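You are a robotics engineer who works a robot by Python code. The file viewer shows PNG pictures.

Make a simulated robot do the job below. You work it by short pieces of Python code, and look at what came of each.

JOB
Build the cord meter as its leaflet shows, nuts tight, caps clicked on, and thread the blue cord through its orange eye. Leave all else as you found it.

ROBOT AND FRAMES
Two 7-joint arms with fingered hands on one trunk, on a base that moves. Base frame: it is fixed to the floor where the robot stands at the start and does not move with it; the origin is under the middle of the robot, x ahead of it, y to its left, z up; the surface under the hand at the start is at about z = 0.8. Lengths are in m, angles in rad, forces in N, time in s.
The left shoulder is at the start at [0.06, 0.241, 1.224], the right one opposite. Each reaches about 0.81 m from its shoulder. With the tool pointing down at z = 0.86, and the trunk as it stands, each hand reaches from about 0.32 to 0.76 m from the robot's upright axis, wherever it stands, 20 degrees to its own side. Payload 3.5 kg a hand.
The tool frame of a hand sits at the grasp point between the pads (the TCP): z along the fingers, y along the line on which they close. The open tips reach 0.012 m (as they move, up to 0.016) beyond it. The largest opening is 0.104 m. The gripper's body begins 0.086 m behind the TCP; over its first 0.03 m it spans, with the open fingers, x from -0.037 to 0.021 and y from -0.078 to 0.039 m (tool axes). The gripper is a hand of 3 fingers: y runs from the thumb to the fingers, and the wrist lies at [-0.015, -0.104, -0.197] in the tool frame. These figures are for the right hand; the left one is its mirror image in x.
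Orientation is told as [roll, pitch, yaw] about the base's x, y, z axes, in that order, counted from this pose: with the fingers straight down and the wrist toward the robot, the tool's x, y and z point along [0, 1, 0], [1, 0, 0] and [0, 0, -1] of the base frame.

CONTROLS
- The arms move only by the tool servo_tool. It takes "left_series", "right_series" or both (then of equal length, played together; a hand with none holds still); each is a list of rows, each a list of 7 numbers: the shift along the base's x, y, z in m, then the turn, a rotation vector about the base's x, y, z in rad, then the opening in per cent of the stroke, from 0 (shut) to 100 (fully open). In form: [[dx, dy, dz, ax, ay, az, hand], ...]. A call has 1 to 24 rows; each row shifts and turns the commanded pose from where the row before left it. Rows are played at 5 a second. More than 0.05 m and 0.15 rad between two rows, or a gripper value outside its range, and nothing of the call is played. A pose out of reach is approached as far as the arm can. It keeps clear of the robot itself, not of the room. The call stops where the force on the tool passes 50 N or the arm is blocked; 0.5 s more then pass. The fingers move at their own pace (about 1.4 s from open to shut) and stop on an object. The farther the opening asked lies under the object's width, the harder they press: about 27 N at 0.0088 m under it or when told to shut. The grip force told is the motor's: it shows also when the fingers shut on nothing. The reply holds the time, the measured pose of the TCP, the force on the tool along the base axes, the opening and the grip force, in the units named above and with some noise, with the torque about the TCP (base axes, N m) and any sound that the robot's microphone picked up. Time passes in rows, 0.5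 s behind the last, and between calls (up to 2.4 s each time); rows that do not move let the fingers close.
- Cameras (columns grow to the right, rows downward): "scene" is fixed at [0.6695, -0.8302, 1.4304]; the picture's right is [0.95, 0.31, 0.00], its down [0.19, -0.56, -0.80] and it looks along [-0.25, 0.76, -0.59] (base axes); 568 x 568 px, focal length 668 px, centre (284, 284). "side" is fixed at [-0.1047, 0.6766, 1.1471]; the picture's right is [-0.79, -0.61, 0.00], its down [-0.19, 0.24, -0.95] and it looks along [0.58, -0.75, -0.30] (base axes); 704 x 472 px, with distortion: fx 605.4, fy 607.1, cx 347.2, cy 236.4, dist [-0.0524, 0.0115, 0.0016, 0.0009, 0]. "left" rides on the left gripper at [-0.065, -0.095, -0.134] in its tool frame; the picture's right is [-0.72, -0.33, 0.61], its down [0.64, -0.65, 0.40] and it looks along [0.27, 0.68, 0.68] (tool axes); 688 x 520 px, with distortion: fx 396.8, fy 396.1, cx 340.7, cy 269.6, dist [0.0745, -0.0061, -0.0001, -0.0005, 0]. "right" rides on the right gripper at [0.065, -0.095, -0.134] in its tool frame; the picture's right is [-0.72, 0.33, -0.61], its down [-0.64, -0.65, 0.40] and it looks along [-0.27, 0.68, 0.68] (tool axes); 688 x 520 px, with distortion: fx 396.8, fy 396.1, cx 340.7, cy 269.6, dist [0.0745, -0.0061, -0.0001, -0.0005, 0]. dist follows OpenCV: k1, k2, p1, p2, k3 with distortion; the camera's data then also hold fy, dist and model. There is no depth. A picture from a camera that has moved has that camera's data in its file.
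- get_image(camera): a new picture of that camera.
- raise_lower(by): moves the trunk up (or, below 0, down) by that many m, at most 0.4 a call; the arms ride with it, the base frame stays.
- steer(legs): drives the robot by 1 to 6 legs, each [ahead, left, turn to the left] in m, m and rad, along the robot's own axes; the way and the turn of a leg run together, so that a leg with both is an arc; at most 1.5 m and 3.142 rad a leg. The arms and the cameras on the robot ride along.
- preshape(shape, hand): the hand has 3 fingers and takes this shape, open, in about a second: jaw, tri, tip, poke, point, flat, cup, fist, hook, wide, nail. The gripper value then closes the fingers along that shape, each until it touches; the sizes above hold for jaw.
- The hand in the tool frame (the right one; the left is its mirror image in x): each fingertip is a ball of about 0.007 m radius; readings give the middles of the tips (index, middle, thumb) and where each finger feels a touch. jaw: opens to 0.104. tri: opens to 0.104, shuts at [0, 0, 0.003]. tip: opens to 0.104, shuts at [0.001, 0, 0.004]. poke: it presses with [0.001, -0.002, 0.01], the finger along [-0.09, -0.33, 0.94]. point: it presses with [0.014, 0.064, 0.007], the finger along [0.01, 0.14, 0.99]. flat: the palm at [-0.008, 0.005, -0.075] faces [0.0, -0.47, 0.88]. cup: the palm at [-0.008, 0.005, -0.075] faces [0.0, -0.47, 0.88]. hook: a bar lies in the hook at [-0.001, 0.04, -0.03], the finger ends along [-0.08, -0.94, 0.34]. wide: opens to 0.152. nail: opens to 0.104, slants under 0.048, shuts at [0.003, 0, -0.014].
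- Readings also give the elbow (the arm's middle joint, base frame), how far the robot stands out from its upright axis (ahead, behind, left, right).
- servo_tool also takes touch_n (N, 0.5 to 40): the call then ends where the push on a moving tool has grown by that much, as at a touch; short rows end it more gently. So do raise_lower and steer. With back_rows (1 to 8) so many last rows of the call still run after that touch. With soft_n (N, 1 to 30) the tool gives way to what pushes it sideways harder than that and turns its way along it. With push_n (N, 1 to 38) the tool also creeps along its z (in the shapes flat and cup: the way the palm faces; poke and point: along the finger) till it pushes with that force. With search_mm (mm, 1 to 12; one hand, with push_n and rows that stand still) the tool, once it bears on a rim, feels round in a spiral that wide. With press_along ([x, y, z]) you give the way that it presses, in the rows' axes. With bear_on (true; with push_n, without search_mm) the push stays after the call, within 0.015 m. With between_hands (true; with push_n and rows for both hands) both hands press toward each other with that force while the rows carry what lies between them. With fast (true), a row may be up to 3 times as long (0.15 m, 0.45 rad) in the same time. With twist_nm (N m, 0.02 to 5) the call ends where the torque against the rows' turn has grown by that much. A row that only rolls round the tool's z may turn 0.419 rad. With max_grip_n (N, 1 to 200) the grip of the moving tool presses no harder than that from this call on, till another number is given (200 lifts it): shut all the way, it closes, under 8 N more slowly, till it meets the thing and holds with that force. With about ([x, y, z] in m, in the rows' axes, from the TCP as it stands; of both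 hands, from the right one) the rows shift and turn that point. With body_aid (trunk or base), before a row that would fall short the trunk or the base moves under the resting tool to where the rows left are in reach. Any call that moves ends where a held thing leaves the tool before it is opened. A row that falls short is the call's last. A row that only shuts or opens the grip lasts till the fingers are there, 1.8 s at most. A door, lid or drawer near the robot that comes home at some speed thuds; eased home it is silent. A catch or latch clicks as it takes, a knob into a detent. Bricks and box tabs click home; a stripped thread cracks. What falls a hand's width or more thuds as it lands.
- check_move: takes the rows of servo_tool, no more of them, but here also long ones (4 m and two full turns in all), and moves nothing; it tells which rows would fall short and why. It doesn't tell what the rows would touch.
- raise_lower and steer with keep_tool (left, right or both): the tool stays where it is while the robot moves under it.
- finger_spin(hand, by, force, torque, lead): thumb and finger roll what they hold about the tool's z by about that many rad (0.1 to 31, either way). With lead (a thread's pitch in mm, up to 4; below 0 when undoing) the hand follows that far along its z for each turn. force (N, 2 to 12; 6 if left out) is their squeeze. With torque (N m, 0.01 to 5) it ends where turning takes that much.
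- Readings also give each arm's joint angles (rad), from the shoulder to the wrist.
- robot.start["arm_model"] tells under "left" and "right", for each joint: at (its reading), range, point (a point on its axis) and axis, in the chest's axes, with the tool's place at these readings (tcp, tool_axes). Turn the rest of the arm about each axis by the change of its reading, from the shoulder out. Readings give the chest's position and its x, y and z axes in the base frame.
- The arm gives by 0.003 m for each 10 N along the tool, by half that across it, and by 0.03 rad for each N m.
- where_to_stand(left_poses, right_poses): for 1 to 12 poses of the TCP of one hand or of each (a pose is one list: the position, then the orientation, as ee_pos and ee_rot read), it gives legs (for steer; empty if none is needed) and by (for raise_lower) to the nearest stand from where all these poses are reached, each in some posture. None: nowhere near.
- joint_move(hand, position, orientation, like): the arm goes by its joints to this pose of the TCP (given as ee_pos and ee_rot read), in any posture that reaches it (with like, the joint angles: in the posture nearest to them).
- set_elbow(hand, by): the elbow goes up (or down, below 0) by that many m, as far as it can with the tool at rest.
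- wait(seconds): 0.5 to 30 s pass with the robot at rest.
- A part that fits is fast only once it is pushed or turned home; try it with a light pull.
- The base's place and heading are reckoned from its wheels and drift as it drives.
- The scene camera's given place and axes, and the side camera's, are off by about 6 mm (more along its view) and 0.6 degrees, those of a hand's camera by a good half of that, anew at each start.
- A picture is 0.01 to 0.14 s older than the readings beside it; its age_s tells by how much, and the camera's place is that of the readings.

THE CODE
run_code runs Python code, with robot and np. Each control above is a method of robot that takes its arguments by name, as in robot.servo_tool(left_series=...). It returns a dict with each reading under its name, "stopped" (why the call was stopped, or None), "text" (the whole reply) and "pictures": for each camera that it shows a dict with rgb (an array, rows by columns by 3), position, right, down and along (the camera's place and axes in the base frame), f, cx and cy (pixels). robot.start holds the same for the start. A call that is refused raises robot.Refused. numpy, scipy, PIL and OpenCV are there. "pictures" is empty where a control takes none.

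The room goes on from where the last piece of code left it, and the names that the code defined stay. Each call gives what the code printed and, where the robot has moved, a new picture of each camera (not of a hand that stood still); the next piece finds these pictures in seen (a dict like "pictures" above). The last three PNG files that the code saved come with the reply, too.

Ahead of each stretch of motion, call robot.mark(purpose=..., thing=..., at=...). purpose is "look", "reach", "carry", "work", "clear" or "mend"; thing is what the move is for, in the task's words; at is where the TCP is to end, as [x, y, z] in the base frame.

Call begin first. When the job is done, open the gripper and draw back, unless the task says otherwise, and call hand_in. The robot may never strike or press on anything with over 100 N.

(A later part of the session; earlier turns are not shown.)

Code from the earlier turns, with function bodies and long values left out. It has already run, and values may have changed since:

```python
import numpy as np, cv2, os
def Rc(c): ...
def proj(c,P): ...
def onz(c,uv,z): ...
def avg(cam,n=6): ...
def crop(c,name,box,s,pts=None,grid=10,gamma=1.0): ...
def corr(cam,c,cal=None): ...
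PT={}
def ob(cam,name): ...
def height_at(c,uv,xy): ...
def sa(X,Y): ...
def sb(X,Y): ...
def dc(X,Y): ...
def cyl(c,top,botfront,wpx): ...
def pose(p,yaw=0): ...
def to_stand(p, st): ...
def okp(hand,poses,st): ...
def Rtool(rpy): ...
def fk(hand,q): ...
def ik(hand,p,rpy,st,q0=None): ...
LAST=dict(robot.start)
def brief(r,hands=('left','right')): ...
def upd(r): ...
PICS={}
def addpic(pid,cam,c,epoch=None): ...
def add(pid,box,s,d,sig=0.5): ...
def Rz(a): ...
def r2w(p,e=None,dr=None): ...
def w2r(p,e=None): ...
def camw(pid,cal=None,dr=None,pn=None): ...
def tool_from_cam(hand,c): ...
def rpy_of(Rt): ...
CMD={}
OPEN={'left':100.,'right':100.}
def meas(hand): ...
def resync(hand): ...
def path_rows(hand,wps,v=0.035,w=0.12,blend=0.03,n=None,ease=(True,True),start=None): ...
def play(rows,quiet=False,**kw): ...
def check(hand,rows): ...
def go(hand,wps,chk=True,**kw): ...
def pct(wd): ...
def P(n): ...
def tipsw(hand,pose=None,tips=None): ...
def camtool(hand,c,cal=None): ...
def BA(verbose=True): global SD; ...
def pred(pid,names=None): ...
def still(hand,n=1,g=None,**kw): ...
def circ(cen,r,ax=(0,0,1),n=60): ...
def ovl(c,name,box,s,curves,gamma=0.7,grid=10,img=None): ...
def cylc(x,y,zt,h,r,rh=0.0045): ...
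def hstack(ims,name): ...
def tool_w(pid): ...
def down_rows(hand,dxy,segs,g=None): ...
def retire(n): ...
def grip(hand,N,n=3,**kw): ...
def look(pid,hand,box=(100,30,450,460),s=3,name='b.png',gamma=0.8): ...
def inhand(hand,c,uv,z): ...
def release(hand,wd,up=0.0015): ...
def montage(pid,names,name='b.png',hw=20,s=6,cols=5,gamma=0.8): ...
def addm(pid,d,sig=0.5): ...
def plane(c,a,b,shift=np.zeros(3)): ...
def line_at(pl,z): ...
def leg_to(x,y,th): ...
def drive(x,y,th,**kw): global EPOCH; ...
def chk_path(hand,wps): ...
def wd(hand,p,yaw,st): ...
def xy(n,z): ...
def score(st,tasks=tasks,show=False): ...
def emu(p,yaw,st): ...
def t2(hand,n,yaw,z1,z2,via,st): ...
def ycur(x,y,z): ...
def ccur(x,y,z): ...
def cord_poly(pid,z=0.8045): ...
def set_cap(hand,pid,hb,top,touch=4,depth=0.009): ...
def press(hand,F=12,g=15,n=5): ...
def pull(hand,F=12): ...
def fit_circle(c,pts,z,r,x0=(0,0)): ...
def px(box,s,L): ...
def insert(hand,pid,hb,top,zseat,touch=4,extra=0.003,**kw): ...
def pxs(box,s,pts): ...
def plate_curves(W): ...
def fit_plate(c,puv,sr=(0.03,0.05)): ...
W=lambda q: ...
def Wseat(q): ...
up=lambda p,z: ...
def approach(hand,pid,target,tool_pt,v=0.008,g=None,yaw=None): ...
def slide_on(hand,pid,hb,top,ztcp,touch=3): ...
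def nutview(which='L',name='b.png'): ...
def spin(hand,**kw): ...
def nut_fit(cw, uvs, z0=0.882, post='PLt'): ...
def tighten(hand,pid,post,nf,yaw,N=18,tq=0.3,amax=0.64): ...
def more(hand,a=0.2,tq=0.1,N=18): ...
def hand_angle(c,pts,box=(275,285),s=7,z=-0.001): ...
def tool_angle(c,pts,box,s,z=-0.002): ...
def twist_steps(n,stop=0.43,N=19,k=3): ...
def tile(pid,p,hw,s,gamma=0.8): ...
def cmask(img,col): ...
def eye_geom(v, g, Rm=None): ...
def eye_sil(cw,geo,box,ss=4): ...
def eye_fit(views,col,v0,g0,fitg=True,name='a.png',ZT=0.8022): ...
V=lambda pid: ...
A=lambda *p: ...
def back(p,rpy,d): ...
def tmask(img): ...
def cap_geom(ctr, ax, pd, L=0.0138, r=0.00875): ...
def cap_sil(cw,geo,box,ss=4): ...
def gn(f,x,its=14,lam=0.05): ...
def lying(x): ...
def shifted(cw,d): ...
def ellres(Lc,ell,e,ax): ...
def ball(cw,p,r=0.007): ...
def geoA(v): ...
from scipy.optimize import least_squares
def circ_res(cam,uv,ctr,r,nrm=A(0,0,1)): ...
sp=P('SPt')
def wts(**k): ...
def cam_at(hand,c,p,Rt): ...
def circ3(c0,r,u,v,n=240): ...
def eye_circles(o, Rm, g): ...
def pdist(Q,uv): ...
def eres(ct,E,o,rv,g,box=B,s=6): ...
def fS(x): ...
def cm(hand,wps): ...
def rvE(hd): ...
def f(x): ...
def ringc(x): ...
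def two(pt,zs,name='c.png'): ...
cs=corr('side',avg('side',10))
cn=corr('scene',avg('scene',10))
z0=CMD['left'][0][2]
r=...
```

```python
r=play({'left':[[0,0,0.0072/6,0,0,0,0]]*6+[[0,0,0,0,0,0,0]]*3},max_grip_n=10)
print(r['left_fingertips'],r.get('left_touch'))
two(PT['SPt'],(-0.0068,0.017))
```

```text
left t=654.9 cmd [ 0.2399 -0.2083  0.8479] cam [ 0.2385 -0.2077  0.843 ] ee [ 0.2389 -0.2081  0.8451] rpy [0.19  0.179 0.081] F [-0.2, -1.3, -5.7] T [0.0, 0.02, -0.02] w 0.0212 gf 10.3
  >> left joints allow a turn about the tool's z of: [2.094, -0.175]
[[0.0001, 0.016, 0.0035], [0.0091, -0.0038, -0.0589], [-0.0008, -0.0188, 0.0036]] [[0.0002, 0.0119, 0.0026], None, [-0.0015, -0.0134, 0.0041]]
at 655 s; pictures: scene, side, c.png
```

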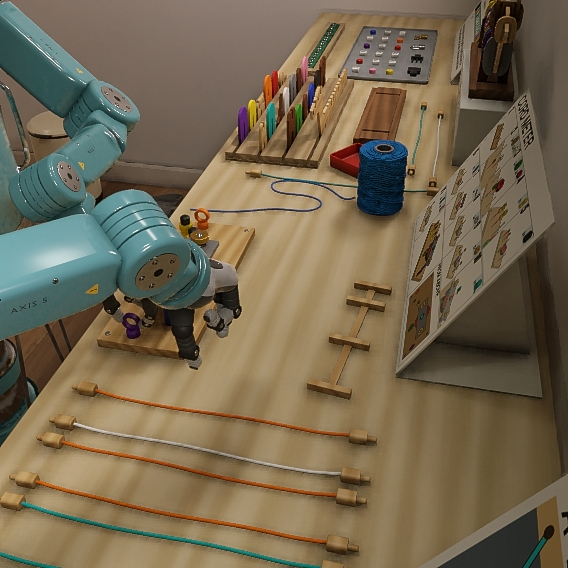

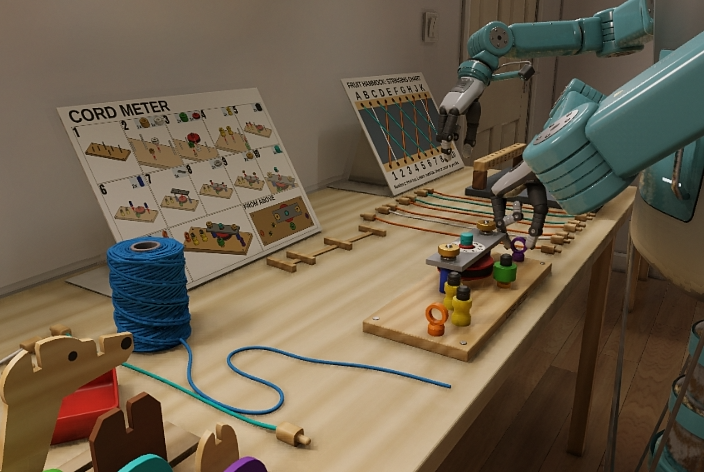

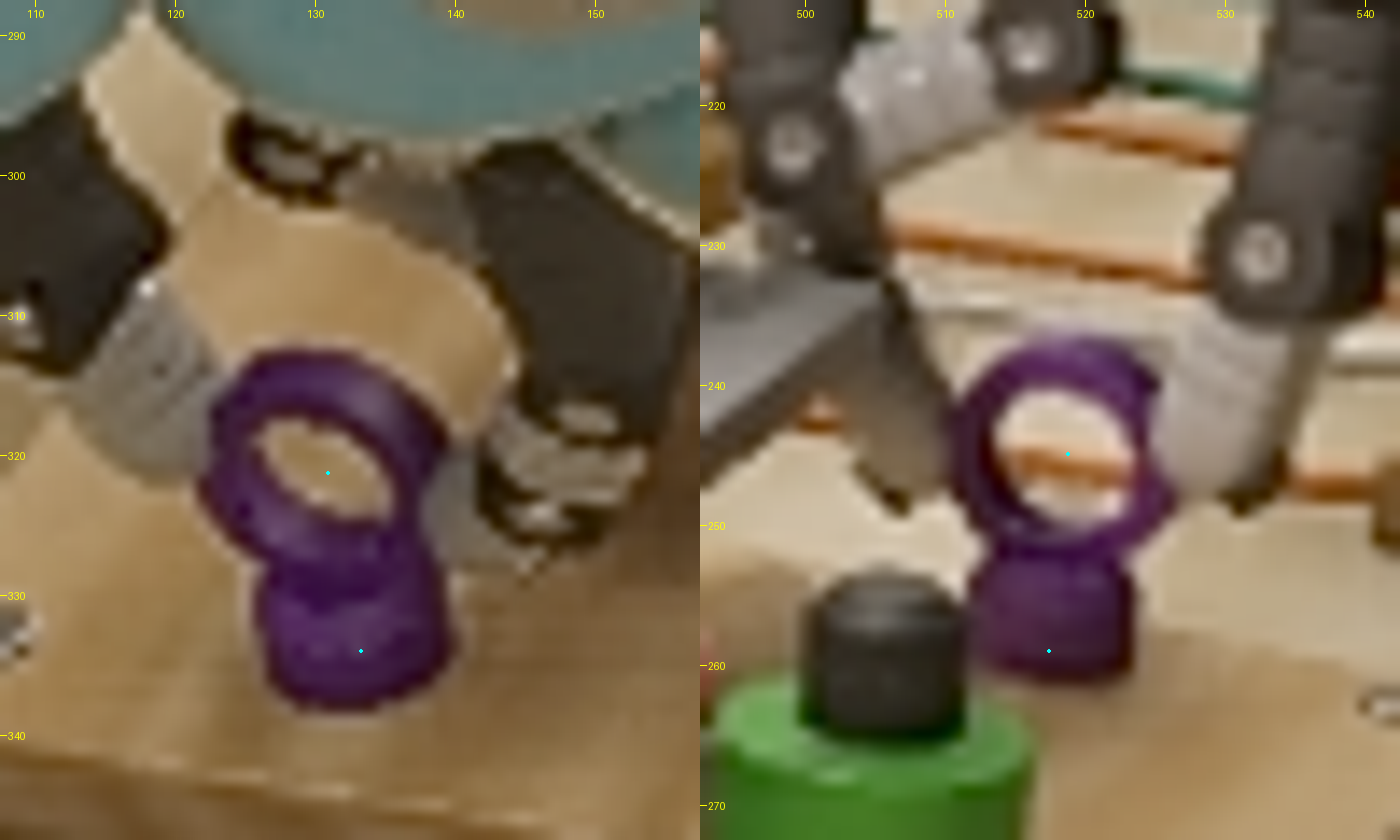

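```python
robot.mark(purpose='clear',thing='purple eye',at=[0.239,-0.208,0.90])
r=play({'left':[[-0.0005,0,-0.003,0,0,0,pct(0.03)],[0,0,0,0,0,0,pct(0.039)],[0,0,0.002,0,0,0,pct(0.039)]]},quiet=True); print(r['left_fingertips'],r.get('left_touch'))
robot.mark(purpose='reach',thing='teal pointer cap',at=[0.272,-0.0865,0.885])
p=CMD['left'][0]
wps=[([p[0],p[1]-0.002,0.895],None,None),([0.25,-0.175,0.925],[0.12,0.12,0.085],pct(0.033)),([0.2715,-0.0885,0.915],[0,0,0.09],None),([0.272,-0.0868,0.899],None,None)]
r=go('left',wps,v=0.025,blend=0.015)
print(r['left_fingertips'])
c=look('L36','left',(300,280,440,420),6,'b.png')
two(PT['hub'],(0,0.0075))
```

```text
>> left joints allow a turn about the tool's z of: [2.094, -0.175]
[[-0.0005, 0.0269, 0.0034], [0.0084, -0.0041, -0.0471], [-0.0005, -0.0284, 0.0026]] None
left t=659.1 cmd [ 0.272  -0.0868  0.899 ] cam [ 0.2708 -0.0847  0.8986] ee [ 0.2714 -0.0847  0.8992] rpy [0.007 0.009 0.086] F [-0.4, -0.2, 0.2] T [-0.03, -0.03, 0.03] w 0.0327 gf 0.0
  >> left joints allow a turn about the tool's z of: [4.014, -1.745]
[[0.0002, 0.0242, 0.0046], [0.0084, -0.0041, -0.0471], [-0.0003, -0.0242, 0.0036]]
{'Wt': [615, 522], 'hub': [517, 483]}
at 659 s; pictures: scene, left, side, b.png, c.png
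```

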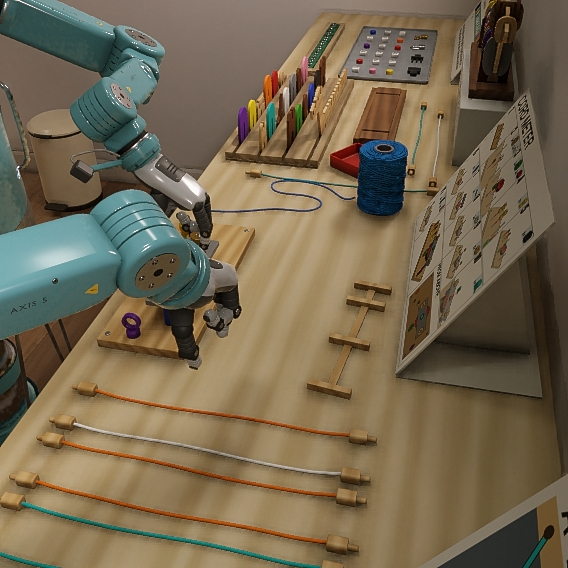

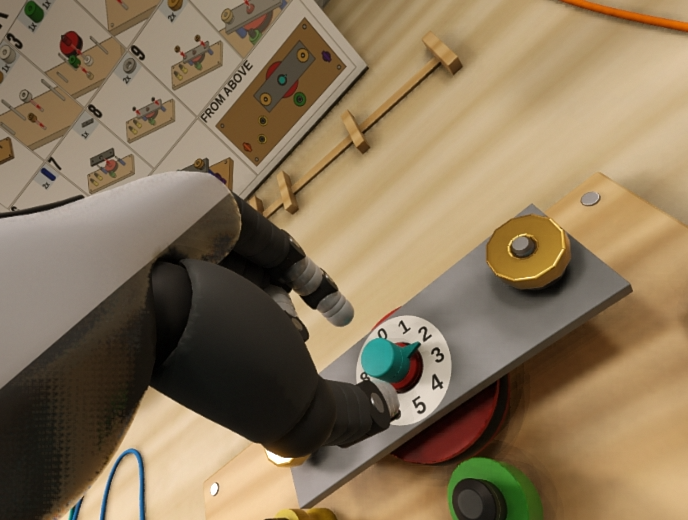

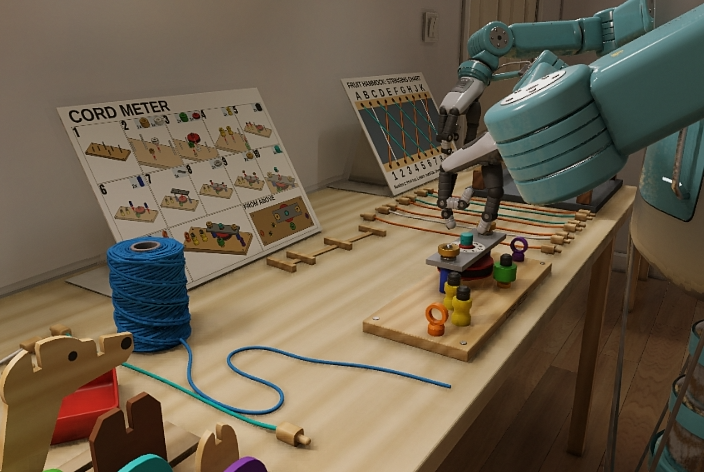

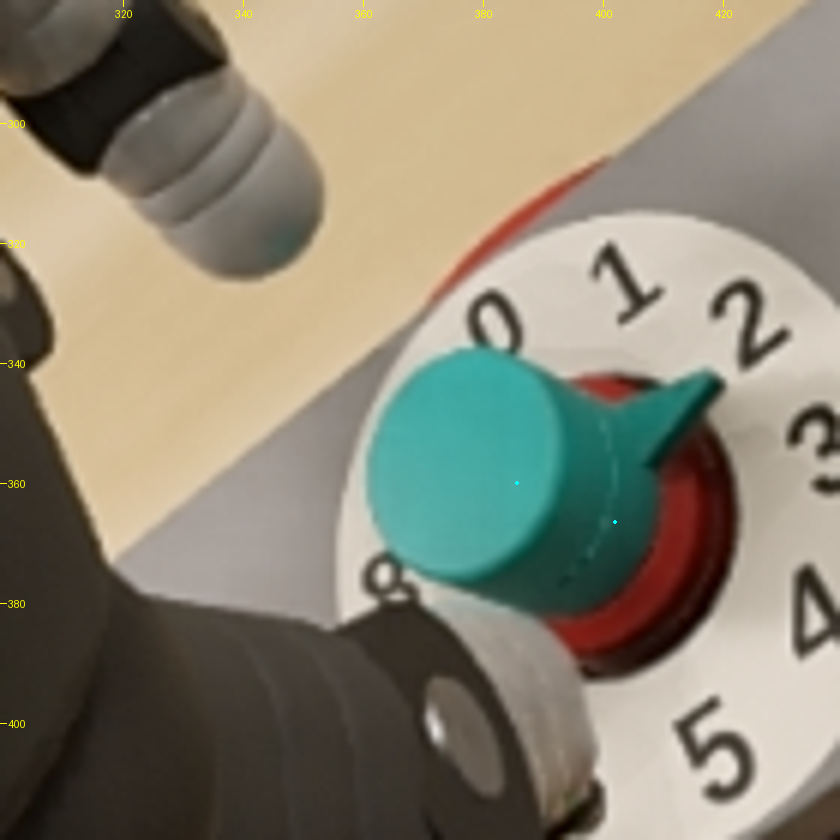

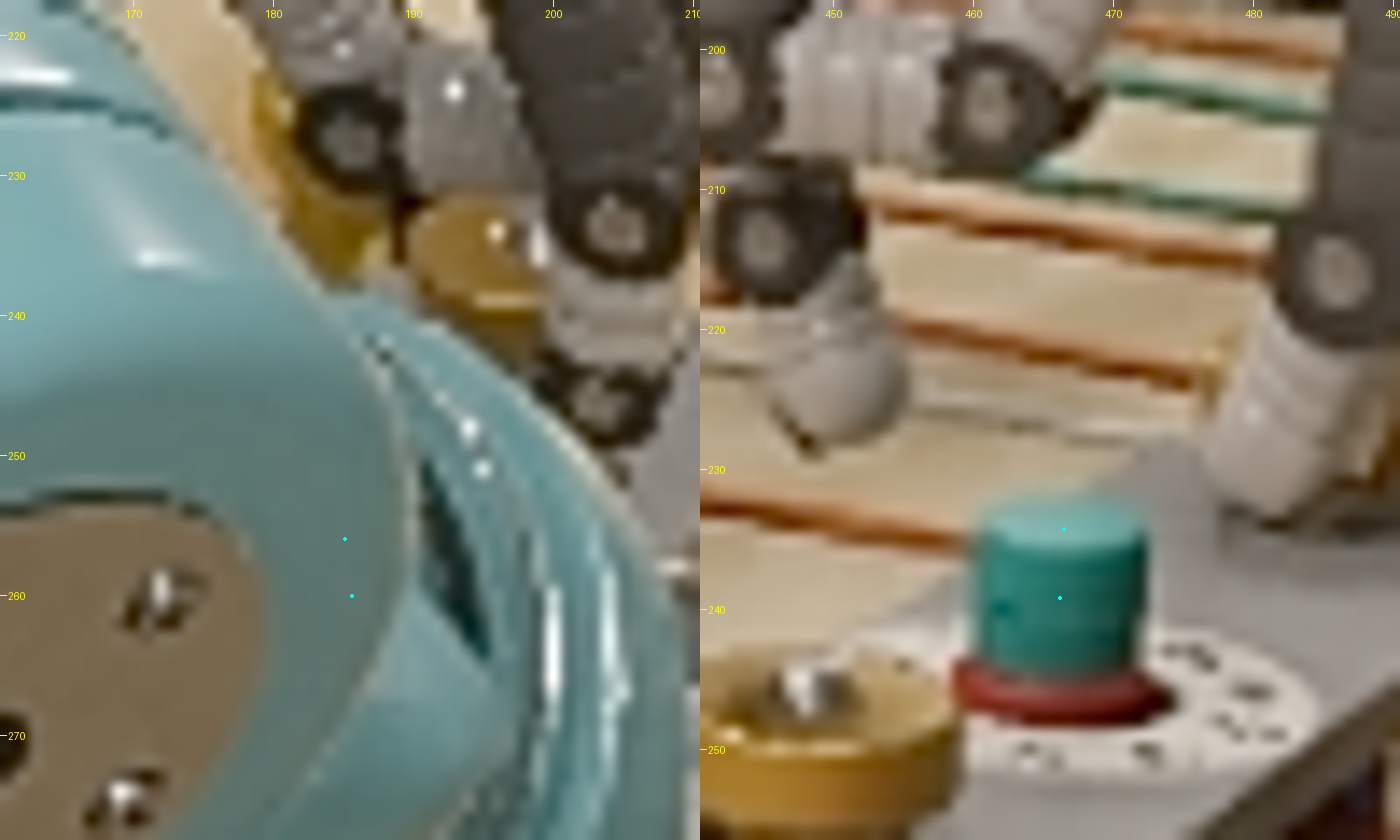

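```python
ct=camtool('left',PICS['L36']['c'])
uu=pxs((300,280),6,[(482,347),(420,366),(378,420),(366,475),(385,540),(445,580),(510,563),(550,510),(563,440),(547,387),(520,358)])
for z in(0.0145,0.0155,0.0165):
    s1=least_squares(lambda x:circ_res(ct,uu,A(x[0],x[1],z),x[2])*1e3,[0,0,0.00875]); print(z,s1.x,np.std(s1.fun))
s1=least_squares(lambda x:circ_res(ct,uu,A(x[0],x[1],0.0155),x[2])*1e3,[0,0,0.00875])
Rt=CMD['left'][1]; d=Rt@A(s1.x[0]-0.0001,s1.x[1]+0.0015,0); print(d)
assert np.linalg.norm(d)<0.004
r=play({'left':down_rows('left',d,[(0.011,0.0055),(0.0055,0.003)],g=pct(0.028))},touch_n=2)
c=avg('left',3); crop(c,'a.png',(300,280,440,420),6,grid=20,pts=proj(ct,circ3(A(0.0001,-0.0015,-0.001),0.00868,A(1,0,0),A(0,1,0),24)))
two(PT['hub'],(0,0.0075))
```

```text
0.0145 [-0.0021 -0.0006  0.0089] 0.1053049225818357
0.0155 [-0.0017  0.0001  0.0089] 0.10601230111780867
0.0165 [-0.0013  0.0007  0.009 ] 0.10671967965378054
[ 0.0017 -0.0017 -0.    ]
left t=660.2 cmd [ 0.2737 -0.0885  0.8825] cam [ 0.274  -0.0872  0.8804] ee [ 0.2737 -0.087   0.8813] rpy [0.006 0.01  0.085] F [0.0, 1.0, 0.9] T [0.0, 0.01, 0.0] w 0.0300 gf 0.1
  >> left joints allow a turn about the tool's z of: [3.84, -1.745]
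at 660 s; pictures: scene, left, side, a.png, c.png
```

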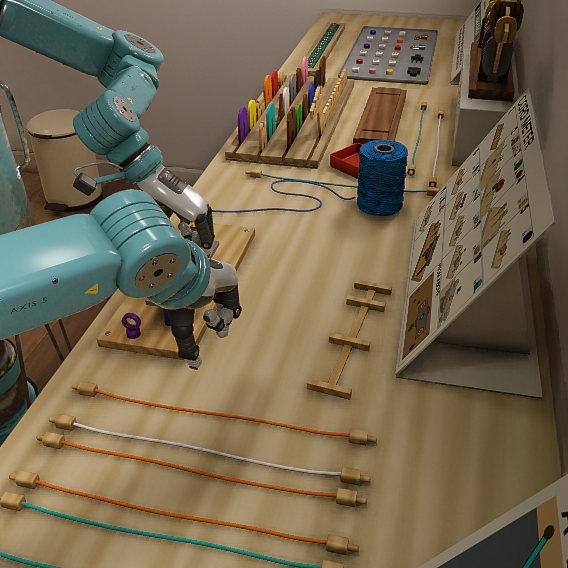

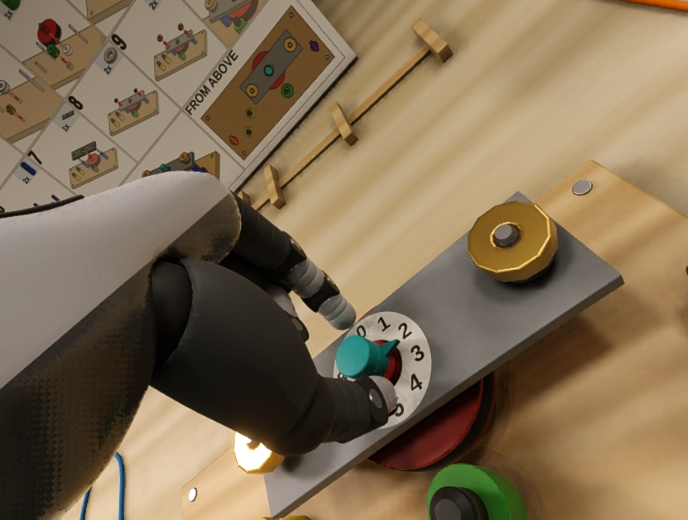

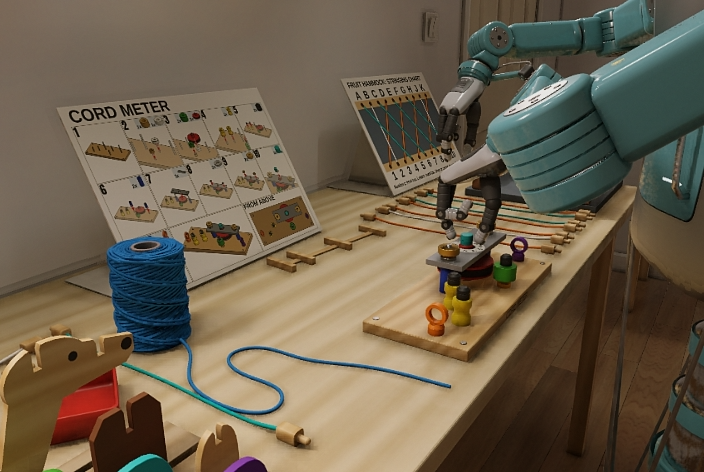

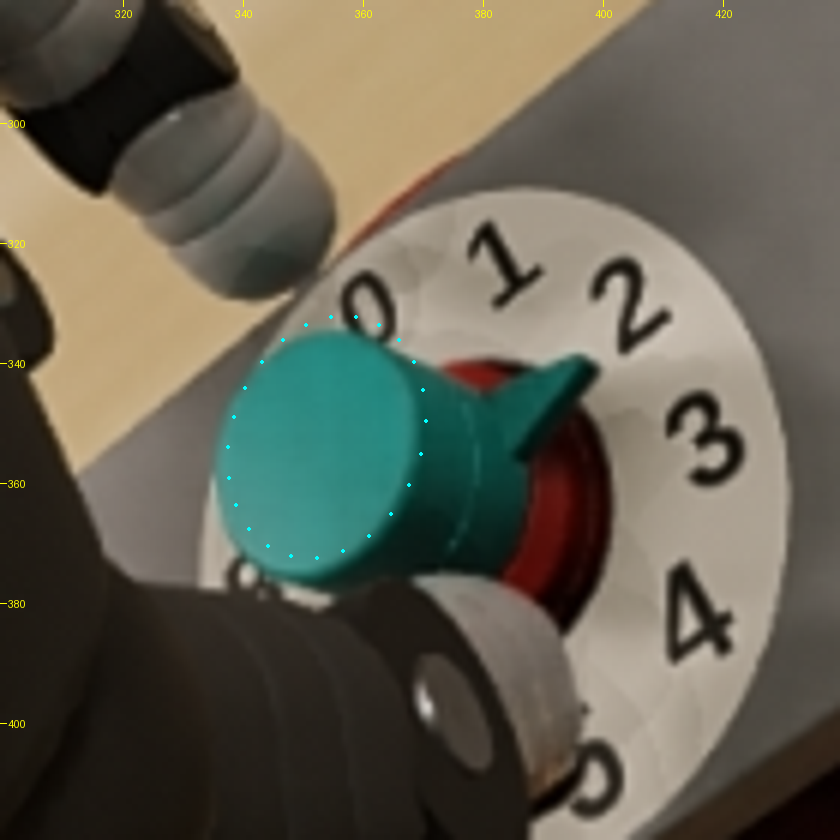

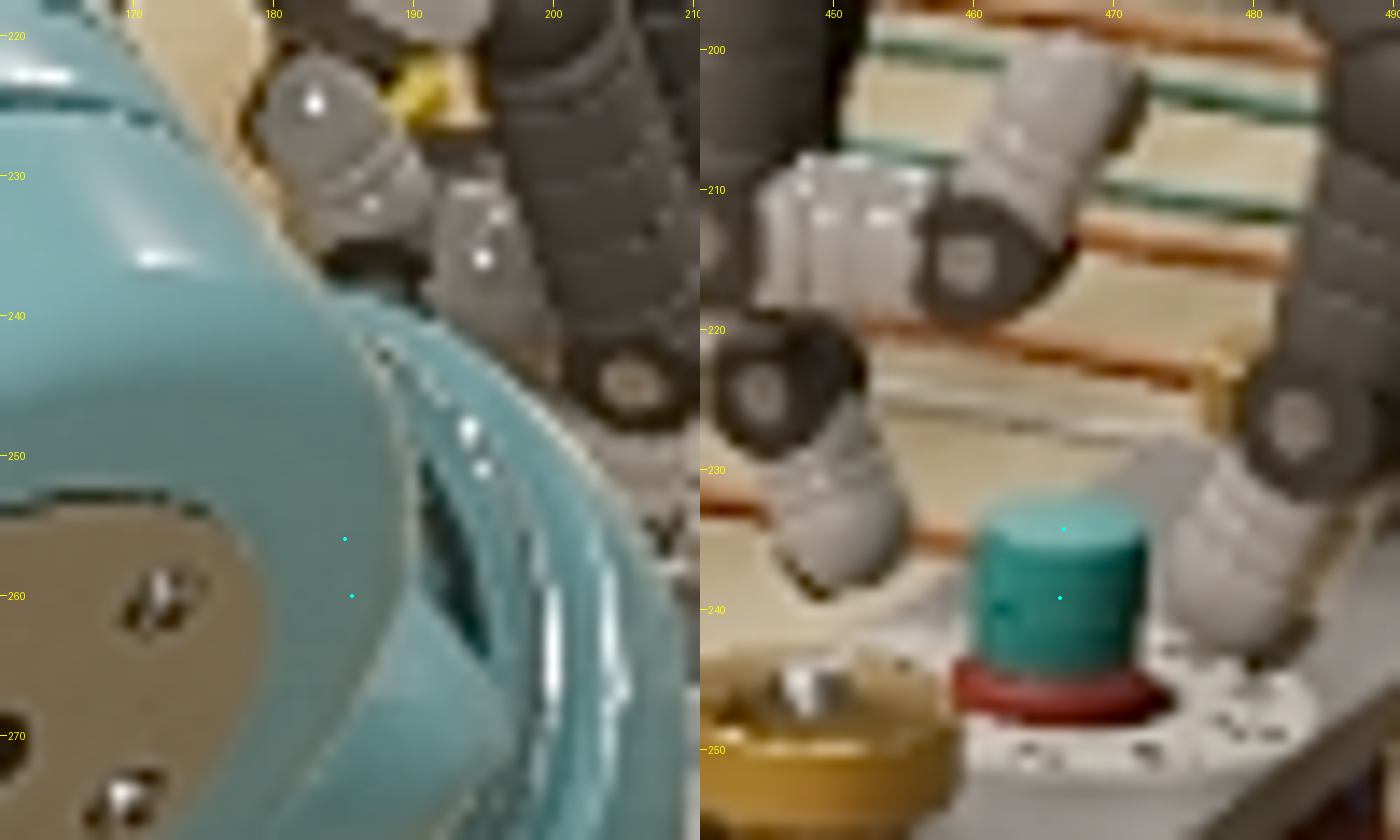

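```python
robot.mark(purpose='work',thing='teal pointer cap',at=[0.272,-0.087,0.888])
r=play({'left':[[-0.0011,0.0003,0,0,0,0,pct(0.028)],[0,0,0,0,0,0,0],[0,0,0,0,0,0,0],[0,0,0,0,0,0,0]]},max_grip_n=9)
print(r['left_fingertips'],r.get('left_touch'))
r=still('left',3,push_n=8,max_grip_n=10); print(r['left_fingertips'],r.get('left_touch'))
r=play({'left':[[0,0,0.002,0,0,0,0]]*3+[[0,0,0.001,0,0,0,0]]*3+[[0,0,0,0,0,0,0]]*3},max_grip_n=9)
print(r['left_fingertips'],r.get('left_touch'))
two(PT['hub'],(0,0.0075))
```

```text
left t=662.2 cmd [ 0.2726 -0.0882  0.8825] cam [ 0.2727 -0.087   0.8802] ee [ 0.2722 -0.086   0.881 ] rpy [0.006 0.008 0.085] F [-0.2, 0.3, 0.5] T [-0.01, 0.0, 0.0] w 0.0146 gf 3.4
  >> left joints allow a turn about the tool's z of: [4.014, -1.745]
[[-0.0008, 0.0126, 0.0043], [0.0082, -0.0033, -0.0553], [0.0001, -0.0171, 0.0034]] [[-0.0006, 0.006, 0.0044], None, [-0.0003, -0.0114, 0.0033]]
left t=663.3 cmd [ 0.2726 -0.0882  0.8825] cam [ 0.2725 -0.0883  0.8768] ee [ 0.2731 -0.0858  0.8788] rpy [0.004 0.005 0.084] F [-0.7, 0.8, 6.9] T [-0.01, 0.06, 0.01] w 0.0139 gf 10.2
  >> left joints allow a turn about the tool's z of: [3.84, -0.698]
[[-0.0012, 0.0107, 0.0036], [0.0081, -0.0027, -0.0586], [0.0, -0.0163, 0.0029]] [[-0.0004, 0.0073, 0.0042], None, [0.0009, -0.0111, 0.0025]]
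left t=665.3 cmd [ 0.2725 -0.0883  0.8858] cam [ 0.273  -0.0875  0.8829] ee [ 0.2717 -0.0874  0.8842] rpy [0.005 0.005 0.084] F [0.4, 0.4, -0.7] T [0.02, -0.03, 0.03] w 0.0143 gf 4.3
  >> left joints allow a turn about the tool's z of: [4.014, -1.745]
[[-0.0003, 0.0112, 0.0038], [0.0079, -0.0028, -0.0557], [-0.0016, -0.0163, 0.0029]] [[0.0008, 0.0071, 0.0041], None, [0.0007, -0.0101, 0.0023]]
at 665 s; pictures: scene, left, side, c.png
```

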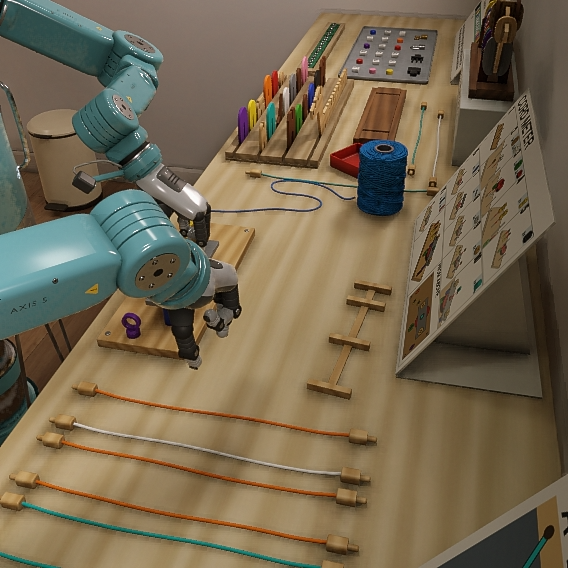

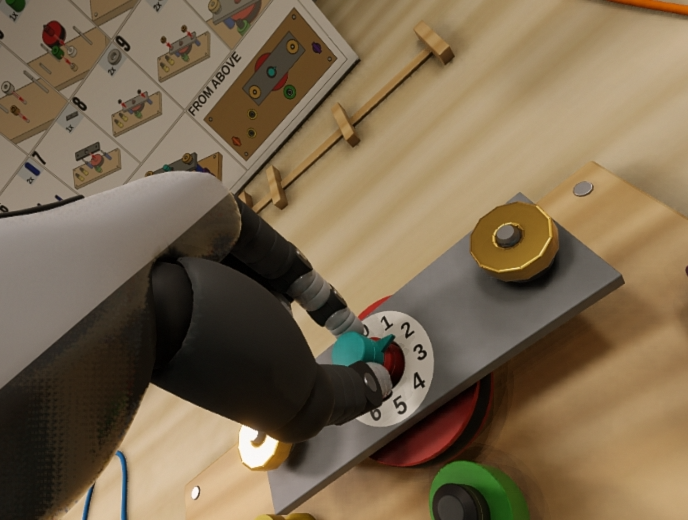

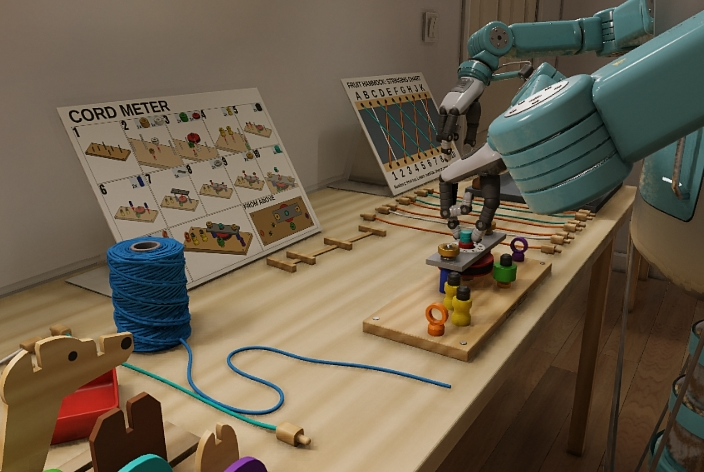

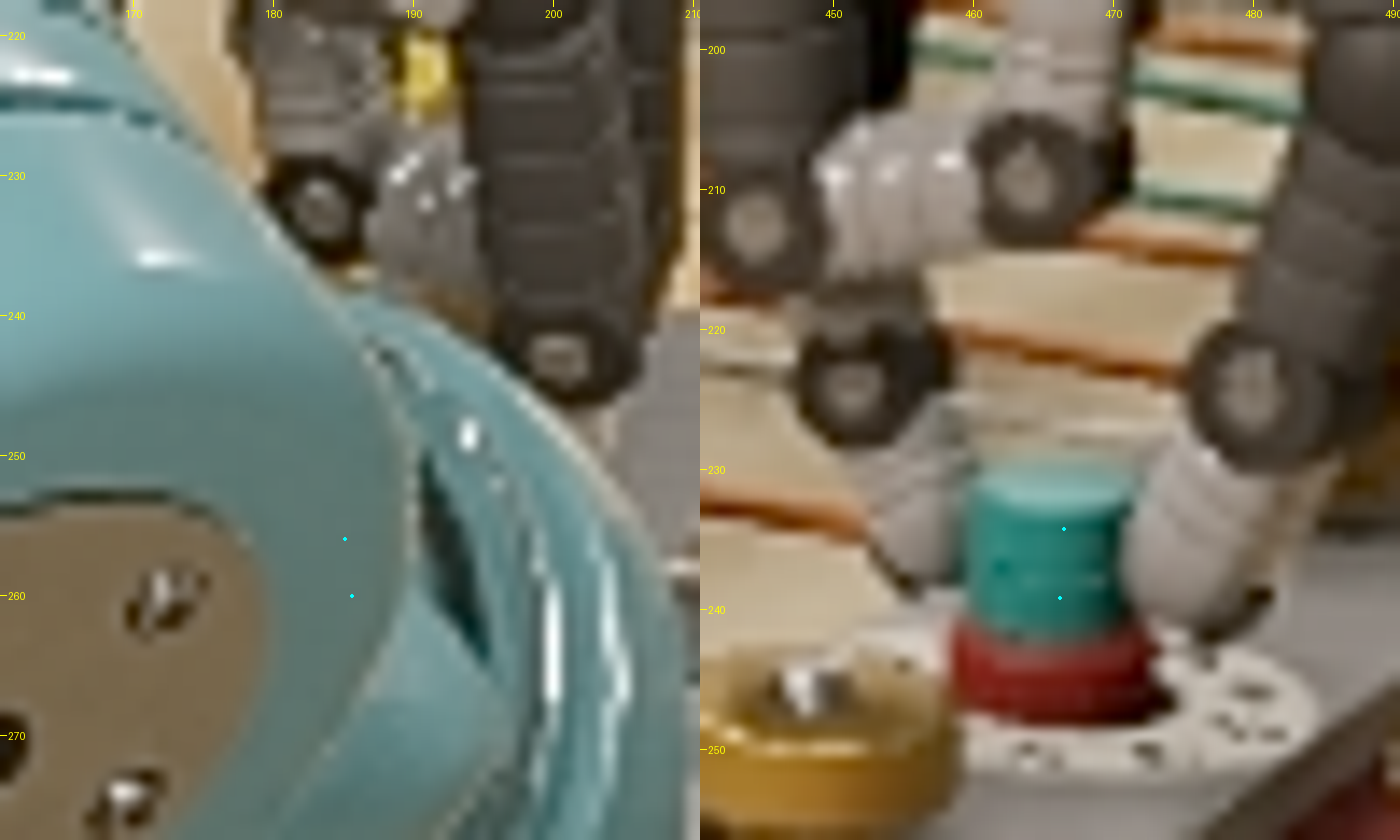

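```python
r0=robot.get_image(camera='left'); print(r0['text'][:900])
print(CMD['left'][0],OPEN,meas('left')[0],LAST['time'])
```

```text
taken
[ 0.2725 -0.0883  0.8858] {'left': 0, 'right': 39.42307692307693} [ 0.273  -0.0875  0.8829] 665.3
at 665 s; pictures: none, as the robot has not moved
```

```python
r=play({'left':[[0,0,0.0006,0,0,0,0]]*4+[[0,0,0,0,0,0,0]]*3},max_grip_n=9)
print(r['left_fingertips'],r.get('left_touch'))
two(PT['hub'],(0,0.0075))
```

```text
left t=666.9 cmd [ 0.2725 -0.0883  0.8882] cam [ 0.2719 -0.0873  0.8861] ee [ 0.2736 -0.0867  0.8871] rpy [0.004 0.006 0.085] F [-0.4, -0.1, -0.3] T [0.0, -0.01, 0.01] w 0.0145 gf 8.6
  >> left joints allow a turn about the tool's z of: [4.014, -1.745]
[[-0.0014, 0.0115, 0.0041], [0.0083, -0.0018, -0.0578], [-0.0016, -0.0163, 0.0029]] [[-0.0014, 0.0073, 0.0045], None, [-0.0002, -0.0095, 0.0023]]
at 667 s; pictures: scene, side, c.png
```

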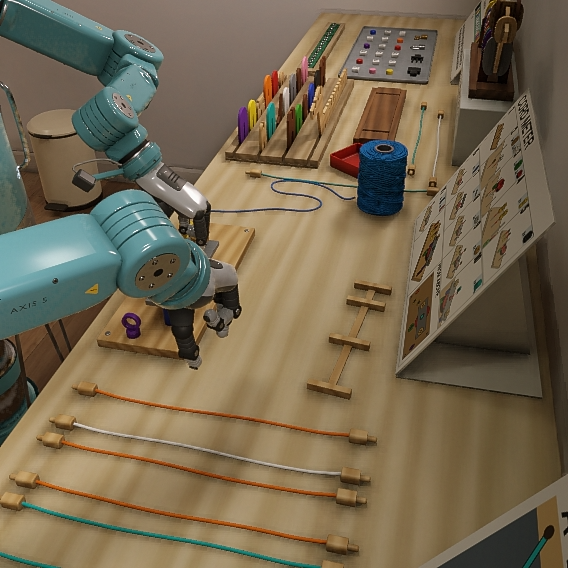

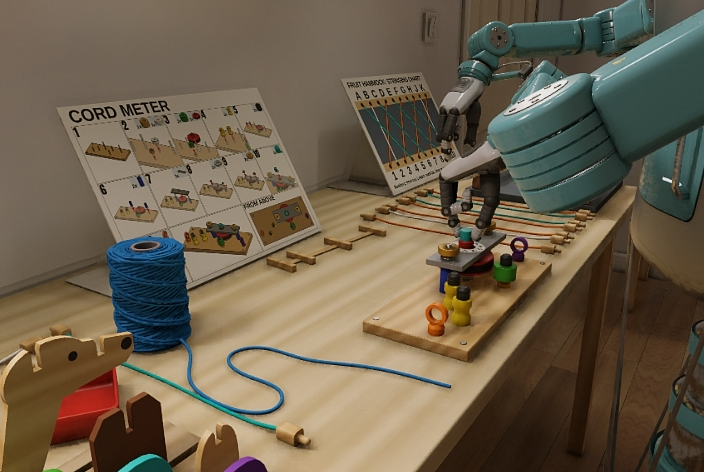

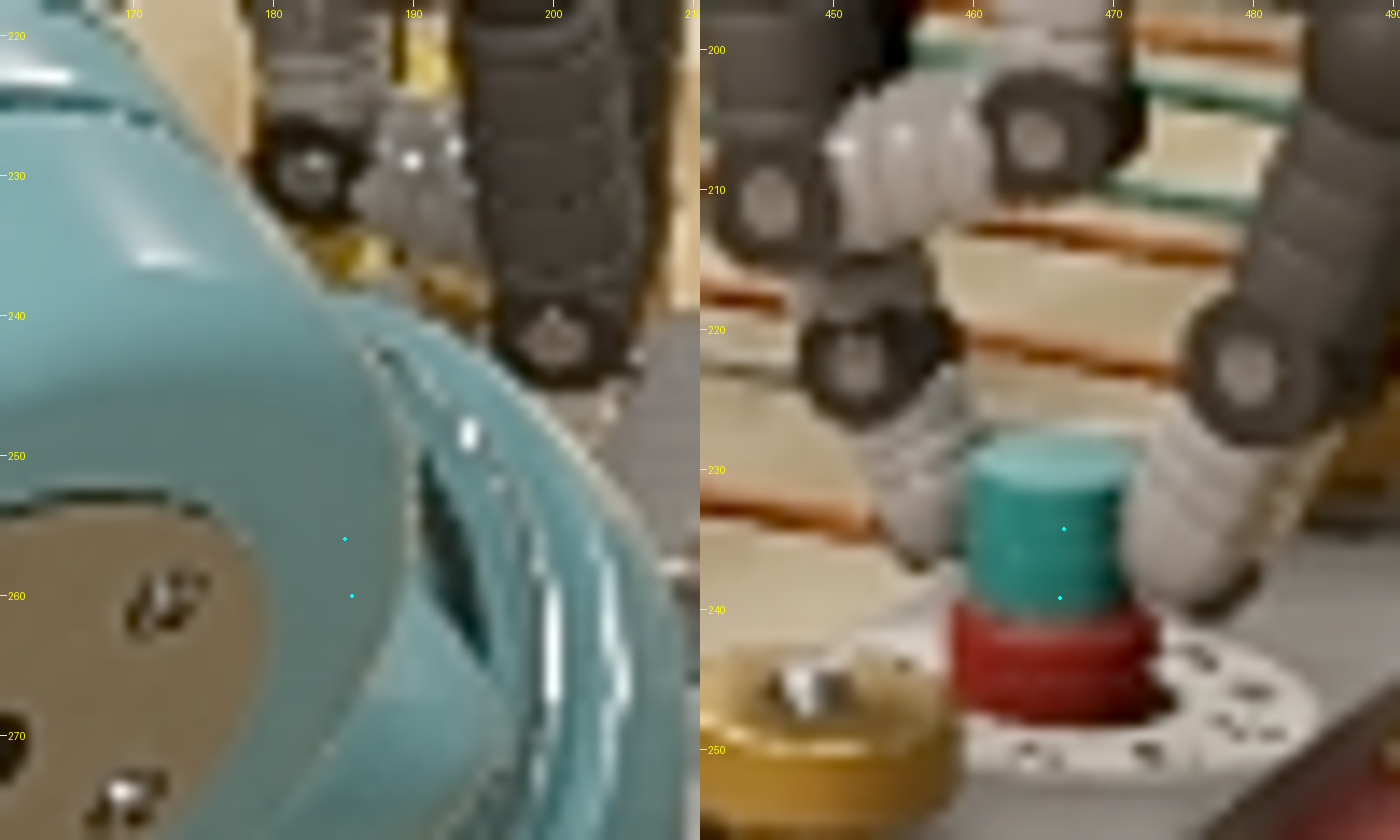

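```python
r=play({'left':[[0,0,0.0007,0,0,0,0]]*12},max_grip_n=9,touch_n=2.5)
print(r['left_fingertips'],r.get('left_touch'))
two(PT['hub'],(0,0.0075))
cs=corr('side',avg('side',6)); crop(cs,'a.png',(415,200,535,300),9,grid=20,gamma=0.7)
```

```text
left t=669.0 cmd [ 0.2725 -0.0883  0.8966] cam [ 0.2727 -0.087   0.8882] ee [ 0.2731 -0.0867  0.8887] rpy [0.004 0.006 0.085] F [0.1, 0.5, -1.5] T [0.03, 0.0, -0.01] w 0.0140 gf 8.7
STOPPED: stopped in row 8 (left hand): the force on the tool changed by as much as was asked; the commanded pose now lies on the row's line, as far along as the tool got
  >> left joints allow a turn about the tool's z of: [4.014, -1.745] | stopped in row 8 (left hand): the force on the tool changed by as much as was asked; the commanded pose now lies on the row's line, as far along as the tool got
[[-0.0014, 0.0115, 0.0041], [0.0083, -0.0018, -0.0578], [-0.0016, -0.0163, 0.0029]] [[-0.0015, 0.0075, 0.0041], None, [-0.0008, -0.0099, 0.0029]]
at 669 s; pictures: scene, left, side, c.png, a.png
```

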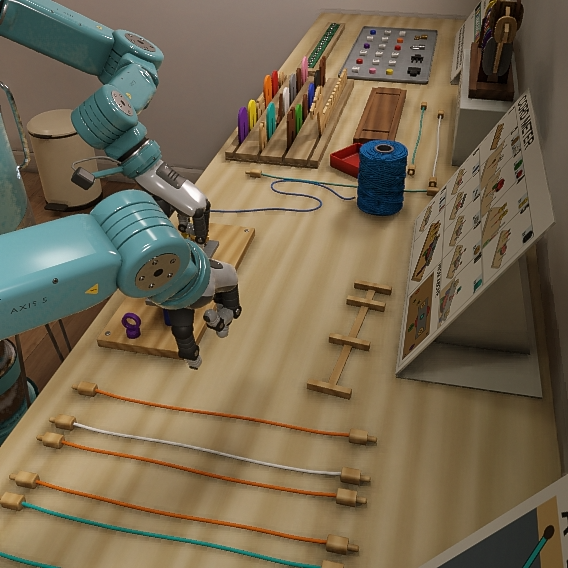

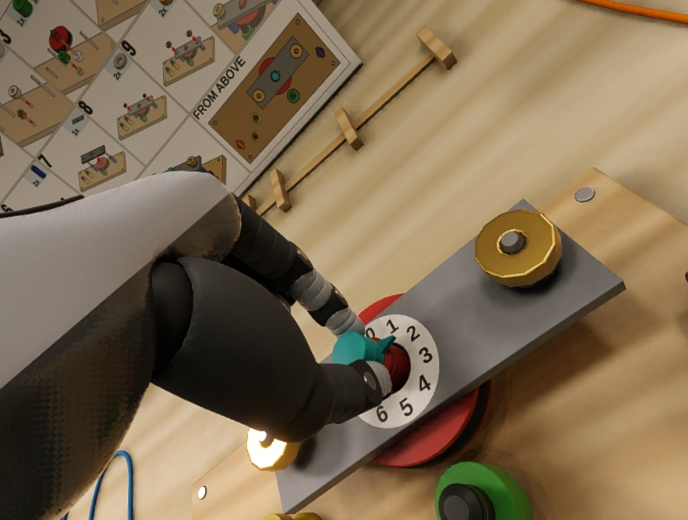

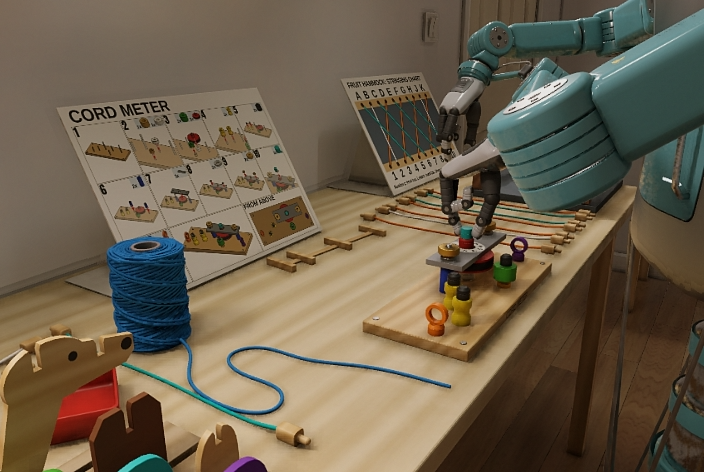

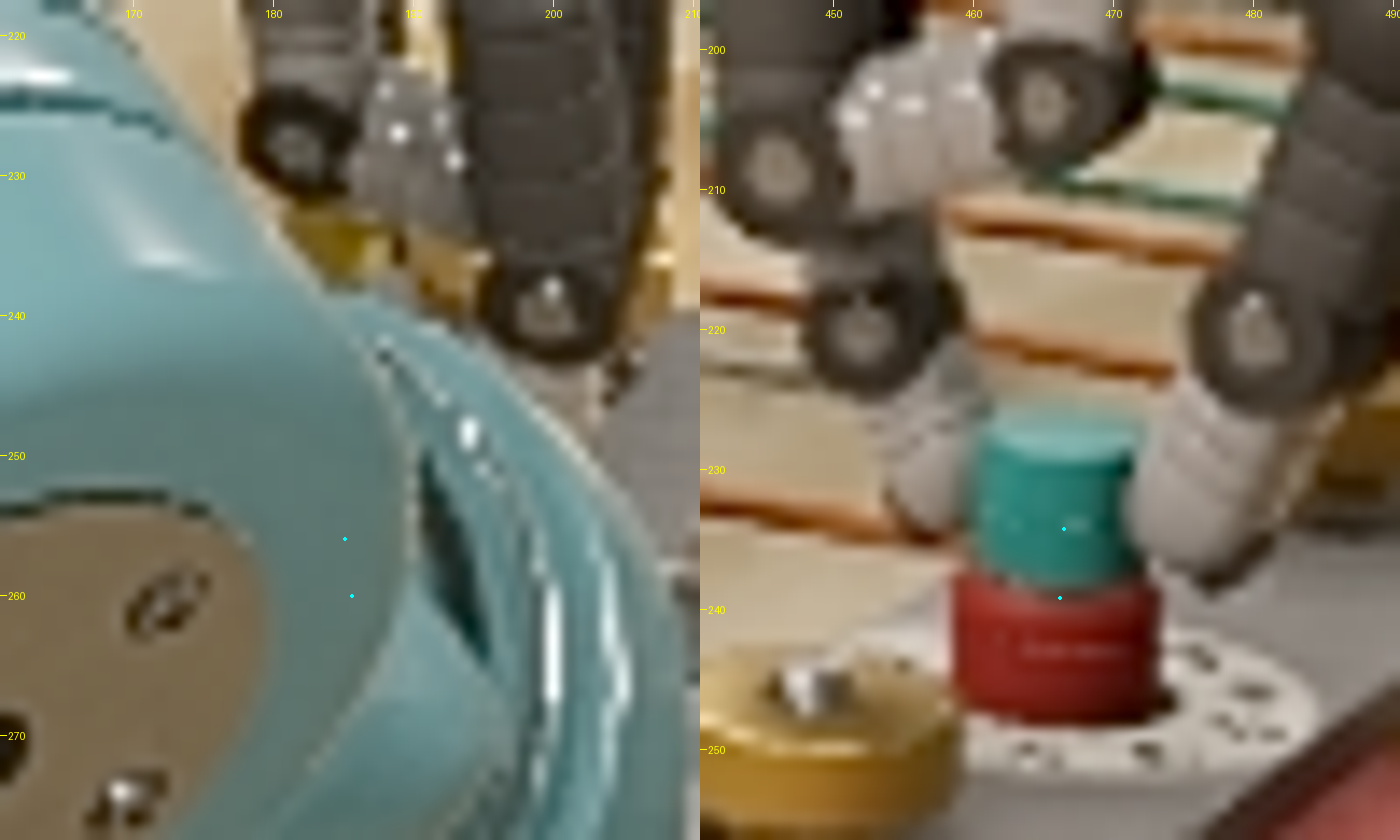

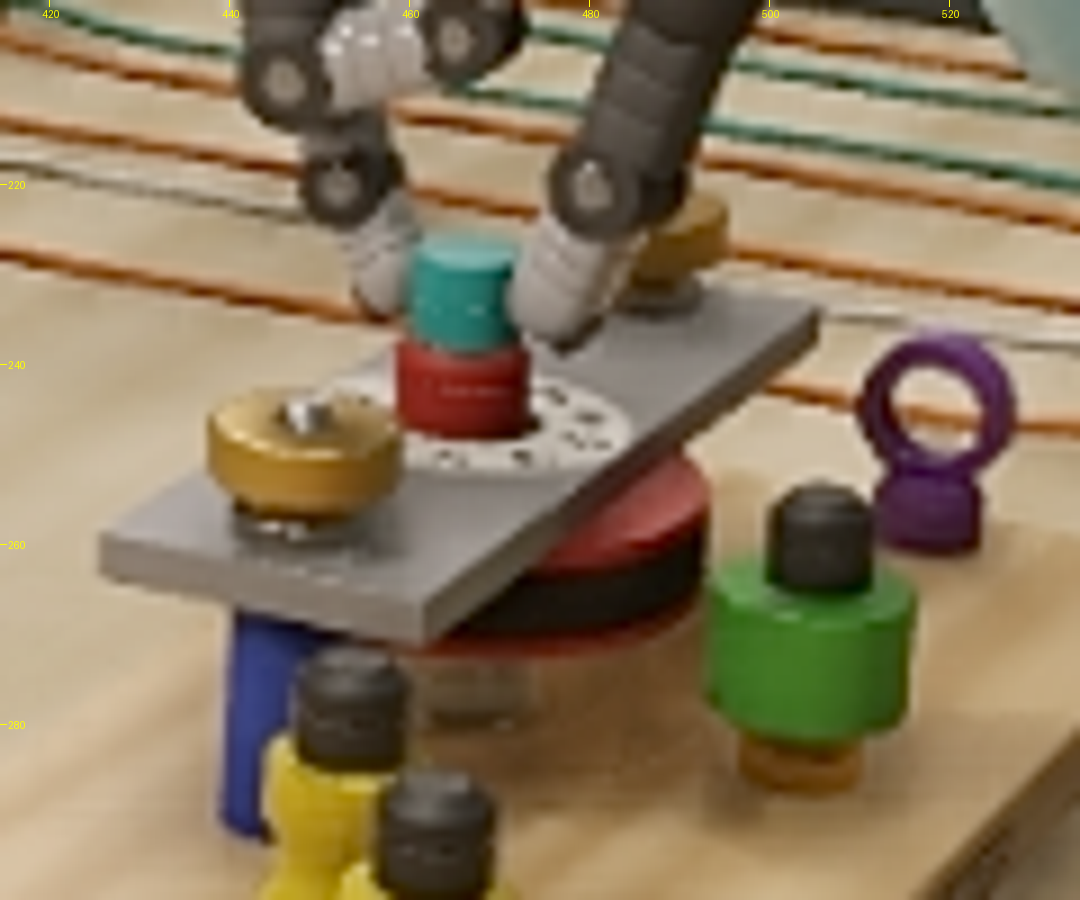

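```python
r=play({'left':down_rows('left',[0,0],[(0.007,0.0025),(0.006,0.001)])},max_grip_n=9,touch_n=3)
robot.mark(purpose='clear',thing='teal pointer cap',at=[0.272,-0.087,0.915])
r=play({'left':[[0,0,0,0,0,0,pct(0.025)],[0,0,0.001,0,0,0,pct(0.034)],[0,0,0.002,0,0,0,pct(0.034)]]}); print(r['left_fingertips'],r.get('left_touch'))
cs=corr('side',avg('side',10)); crop(cs,'a.png',(415,200,535,300),9,grid=20,gamma=0.7)
c=avg('left',3); crop(c,'b.png',(280,260,460,440),5,grid=20)
def blue(im):
    f=im.astype(float); return np.clip((f[...,2]-f[...,0]+25)/70,0,1)*(f[...,2]>f[...,1]-22)
m=blue(cs['rgb']); pts=[]
for x in range(250,450,6):
    y0=int(347+(x-250)*0.185)-9; w=m[y0:y0+18,x]; pts.append((x,y0+(w*np.arange(18)).sum()/w.sum()))
CP=onz(cs,np.array(pts),0.804); print(np.round(CP[::-1,:2],4).tolist())
print('end',onz(cs,pxs((160,280),4,[(1162,427)]),0.804),PT['cordend'])
```

```text
left t=671.6 cmd [ 0.2727 -0.087   0.8752] cam [ 0.2715 -0.0876  0.8773] ee [ 0.2729 -0.0877  0.8794] rpy [0.005 0.007 0.086] F [-0.2, 0.1, 1.3] T [-0.01, -0.01, 0.01] w 0.0140 gf 9.1
STOPPED: stopped in row 9 (left hand): the force on the tool changed by as much as was asked; the commanded pose now lies on the row's line, as far along as the tool got
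  >> left joints allow a turn about the tool's z of: [3.84, -1.745] | stopped in row 9 (left hand): the force on the tool changed by as much as was asked; the commanded pose now lies on the row's line, as far along as the tool got
left t=673.5 cmd [ 0.2715 -0.0876  0.8803] cam [ 0.2721 -0.0867  0.8805] ee [ 0.2726 -0.0856  0.8812] rpy [0.004 0.006 0.085] F [0.9, -0.3, 0.0] T [-0.02, 0.01, -0.02] w 0.0332 gf 0.0
  >> left joints allow a turn about the tool's z of: [4.014, -1.745]
[[-0.0002, 0.0241, 0.0039], [0.0095, -0.0033, -0.0485], [-0.0004, -0.0249, 0.0033]] None
[[0.1528, 0.1706], [0.1593, 0.1719], [0.166, 0.173], [0.1726, 0.1742], [0.1795, 0.1752], [0.1864, 0.1762], [0.1932, 0.1775], [0.2003, 0.1785], [0.207, 0.1801], [0.214, 0.1815], [0.2206, 0.1835], [0.2273, 0.1854], [0.234, 0.1874], [0.2403, 0.1901], [0.247, 0.1922], [0.2533, 0.1951], [0.2597, 0.1978], [0.2656, 0.2011], [0.2717, 0.2043], [0.278, 0.2073], [0.2841, 0.2106], [0.2905, 0.2134], [0.297, 0.2163], [0.3039, 0.2188], [0.3111, 0.221], [0.3188, 0.2227], [0.327, 0.224], [0.3355, 0.225], [0.3441, 0.2261], [0.3525, 0.2275], [0.3605, 0.2294], [0.3675, 0.2324], [0.3737, 0.2362], [0.3787, 0.2413]]
end [0.1504 0.1707 0.804 ] [0.1515 0.1688 0.8027]
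at 673 s; pictures: scene, left, side, a.png, b.png
```

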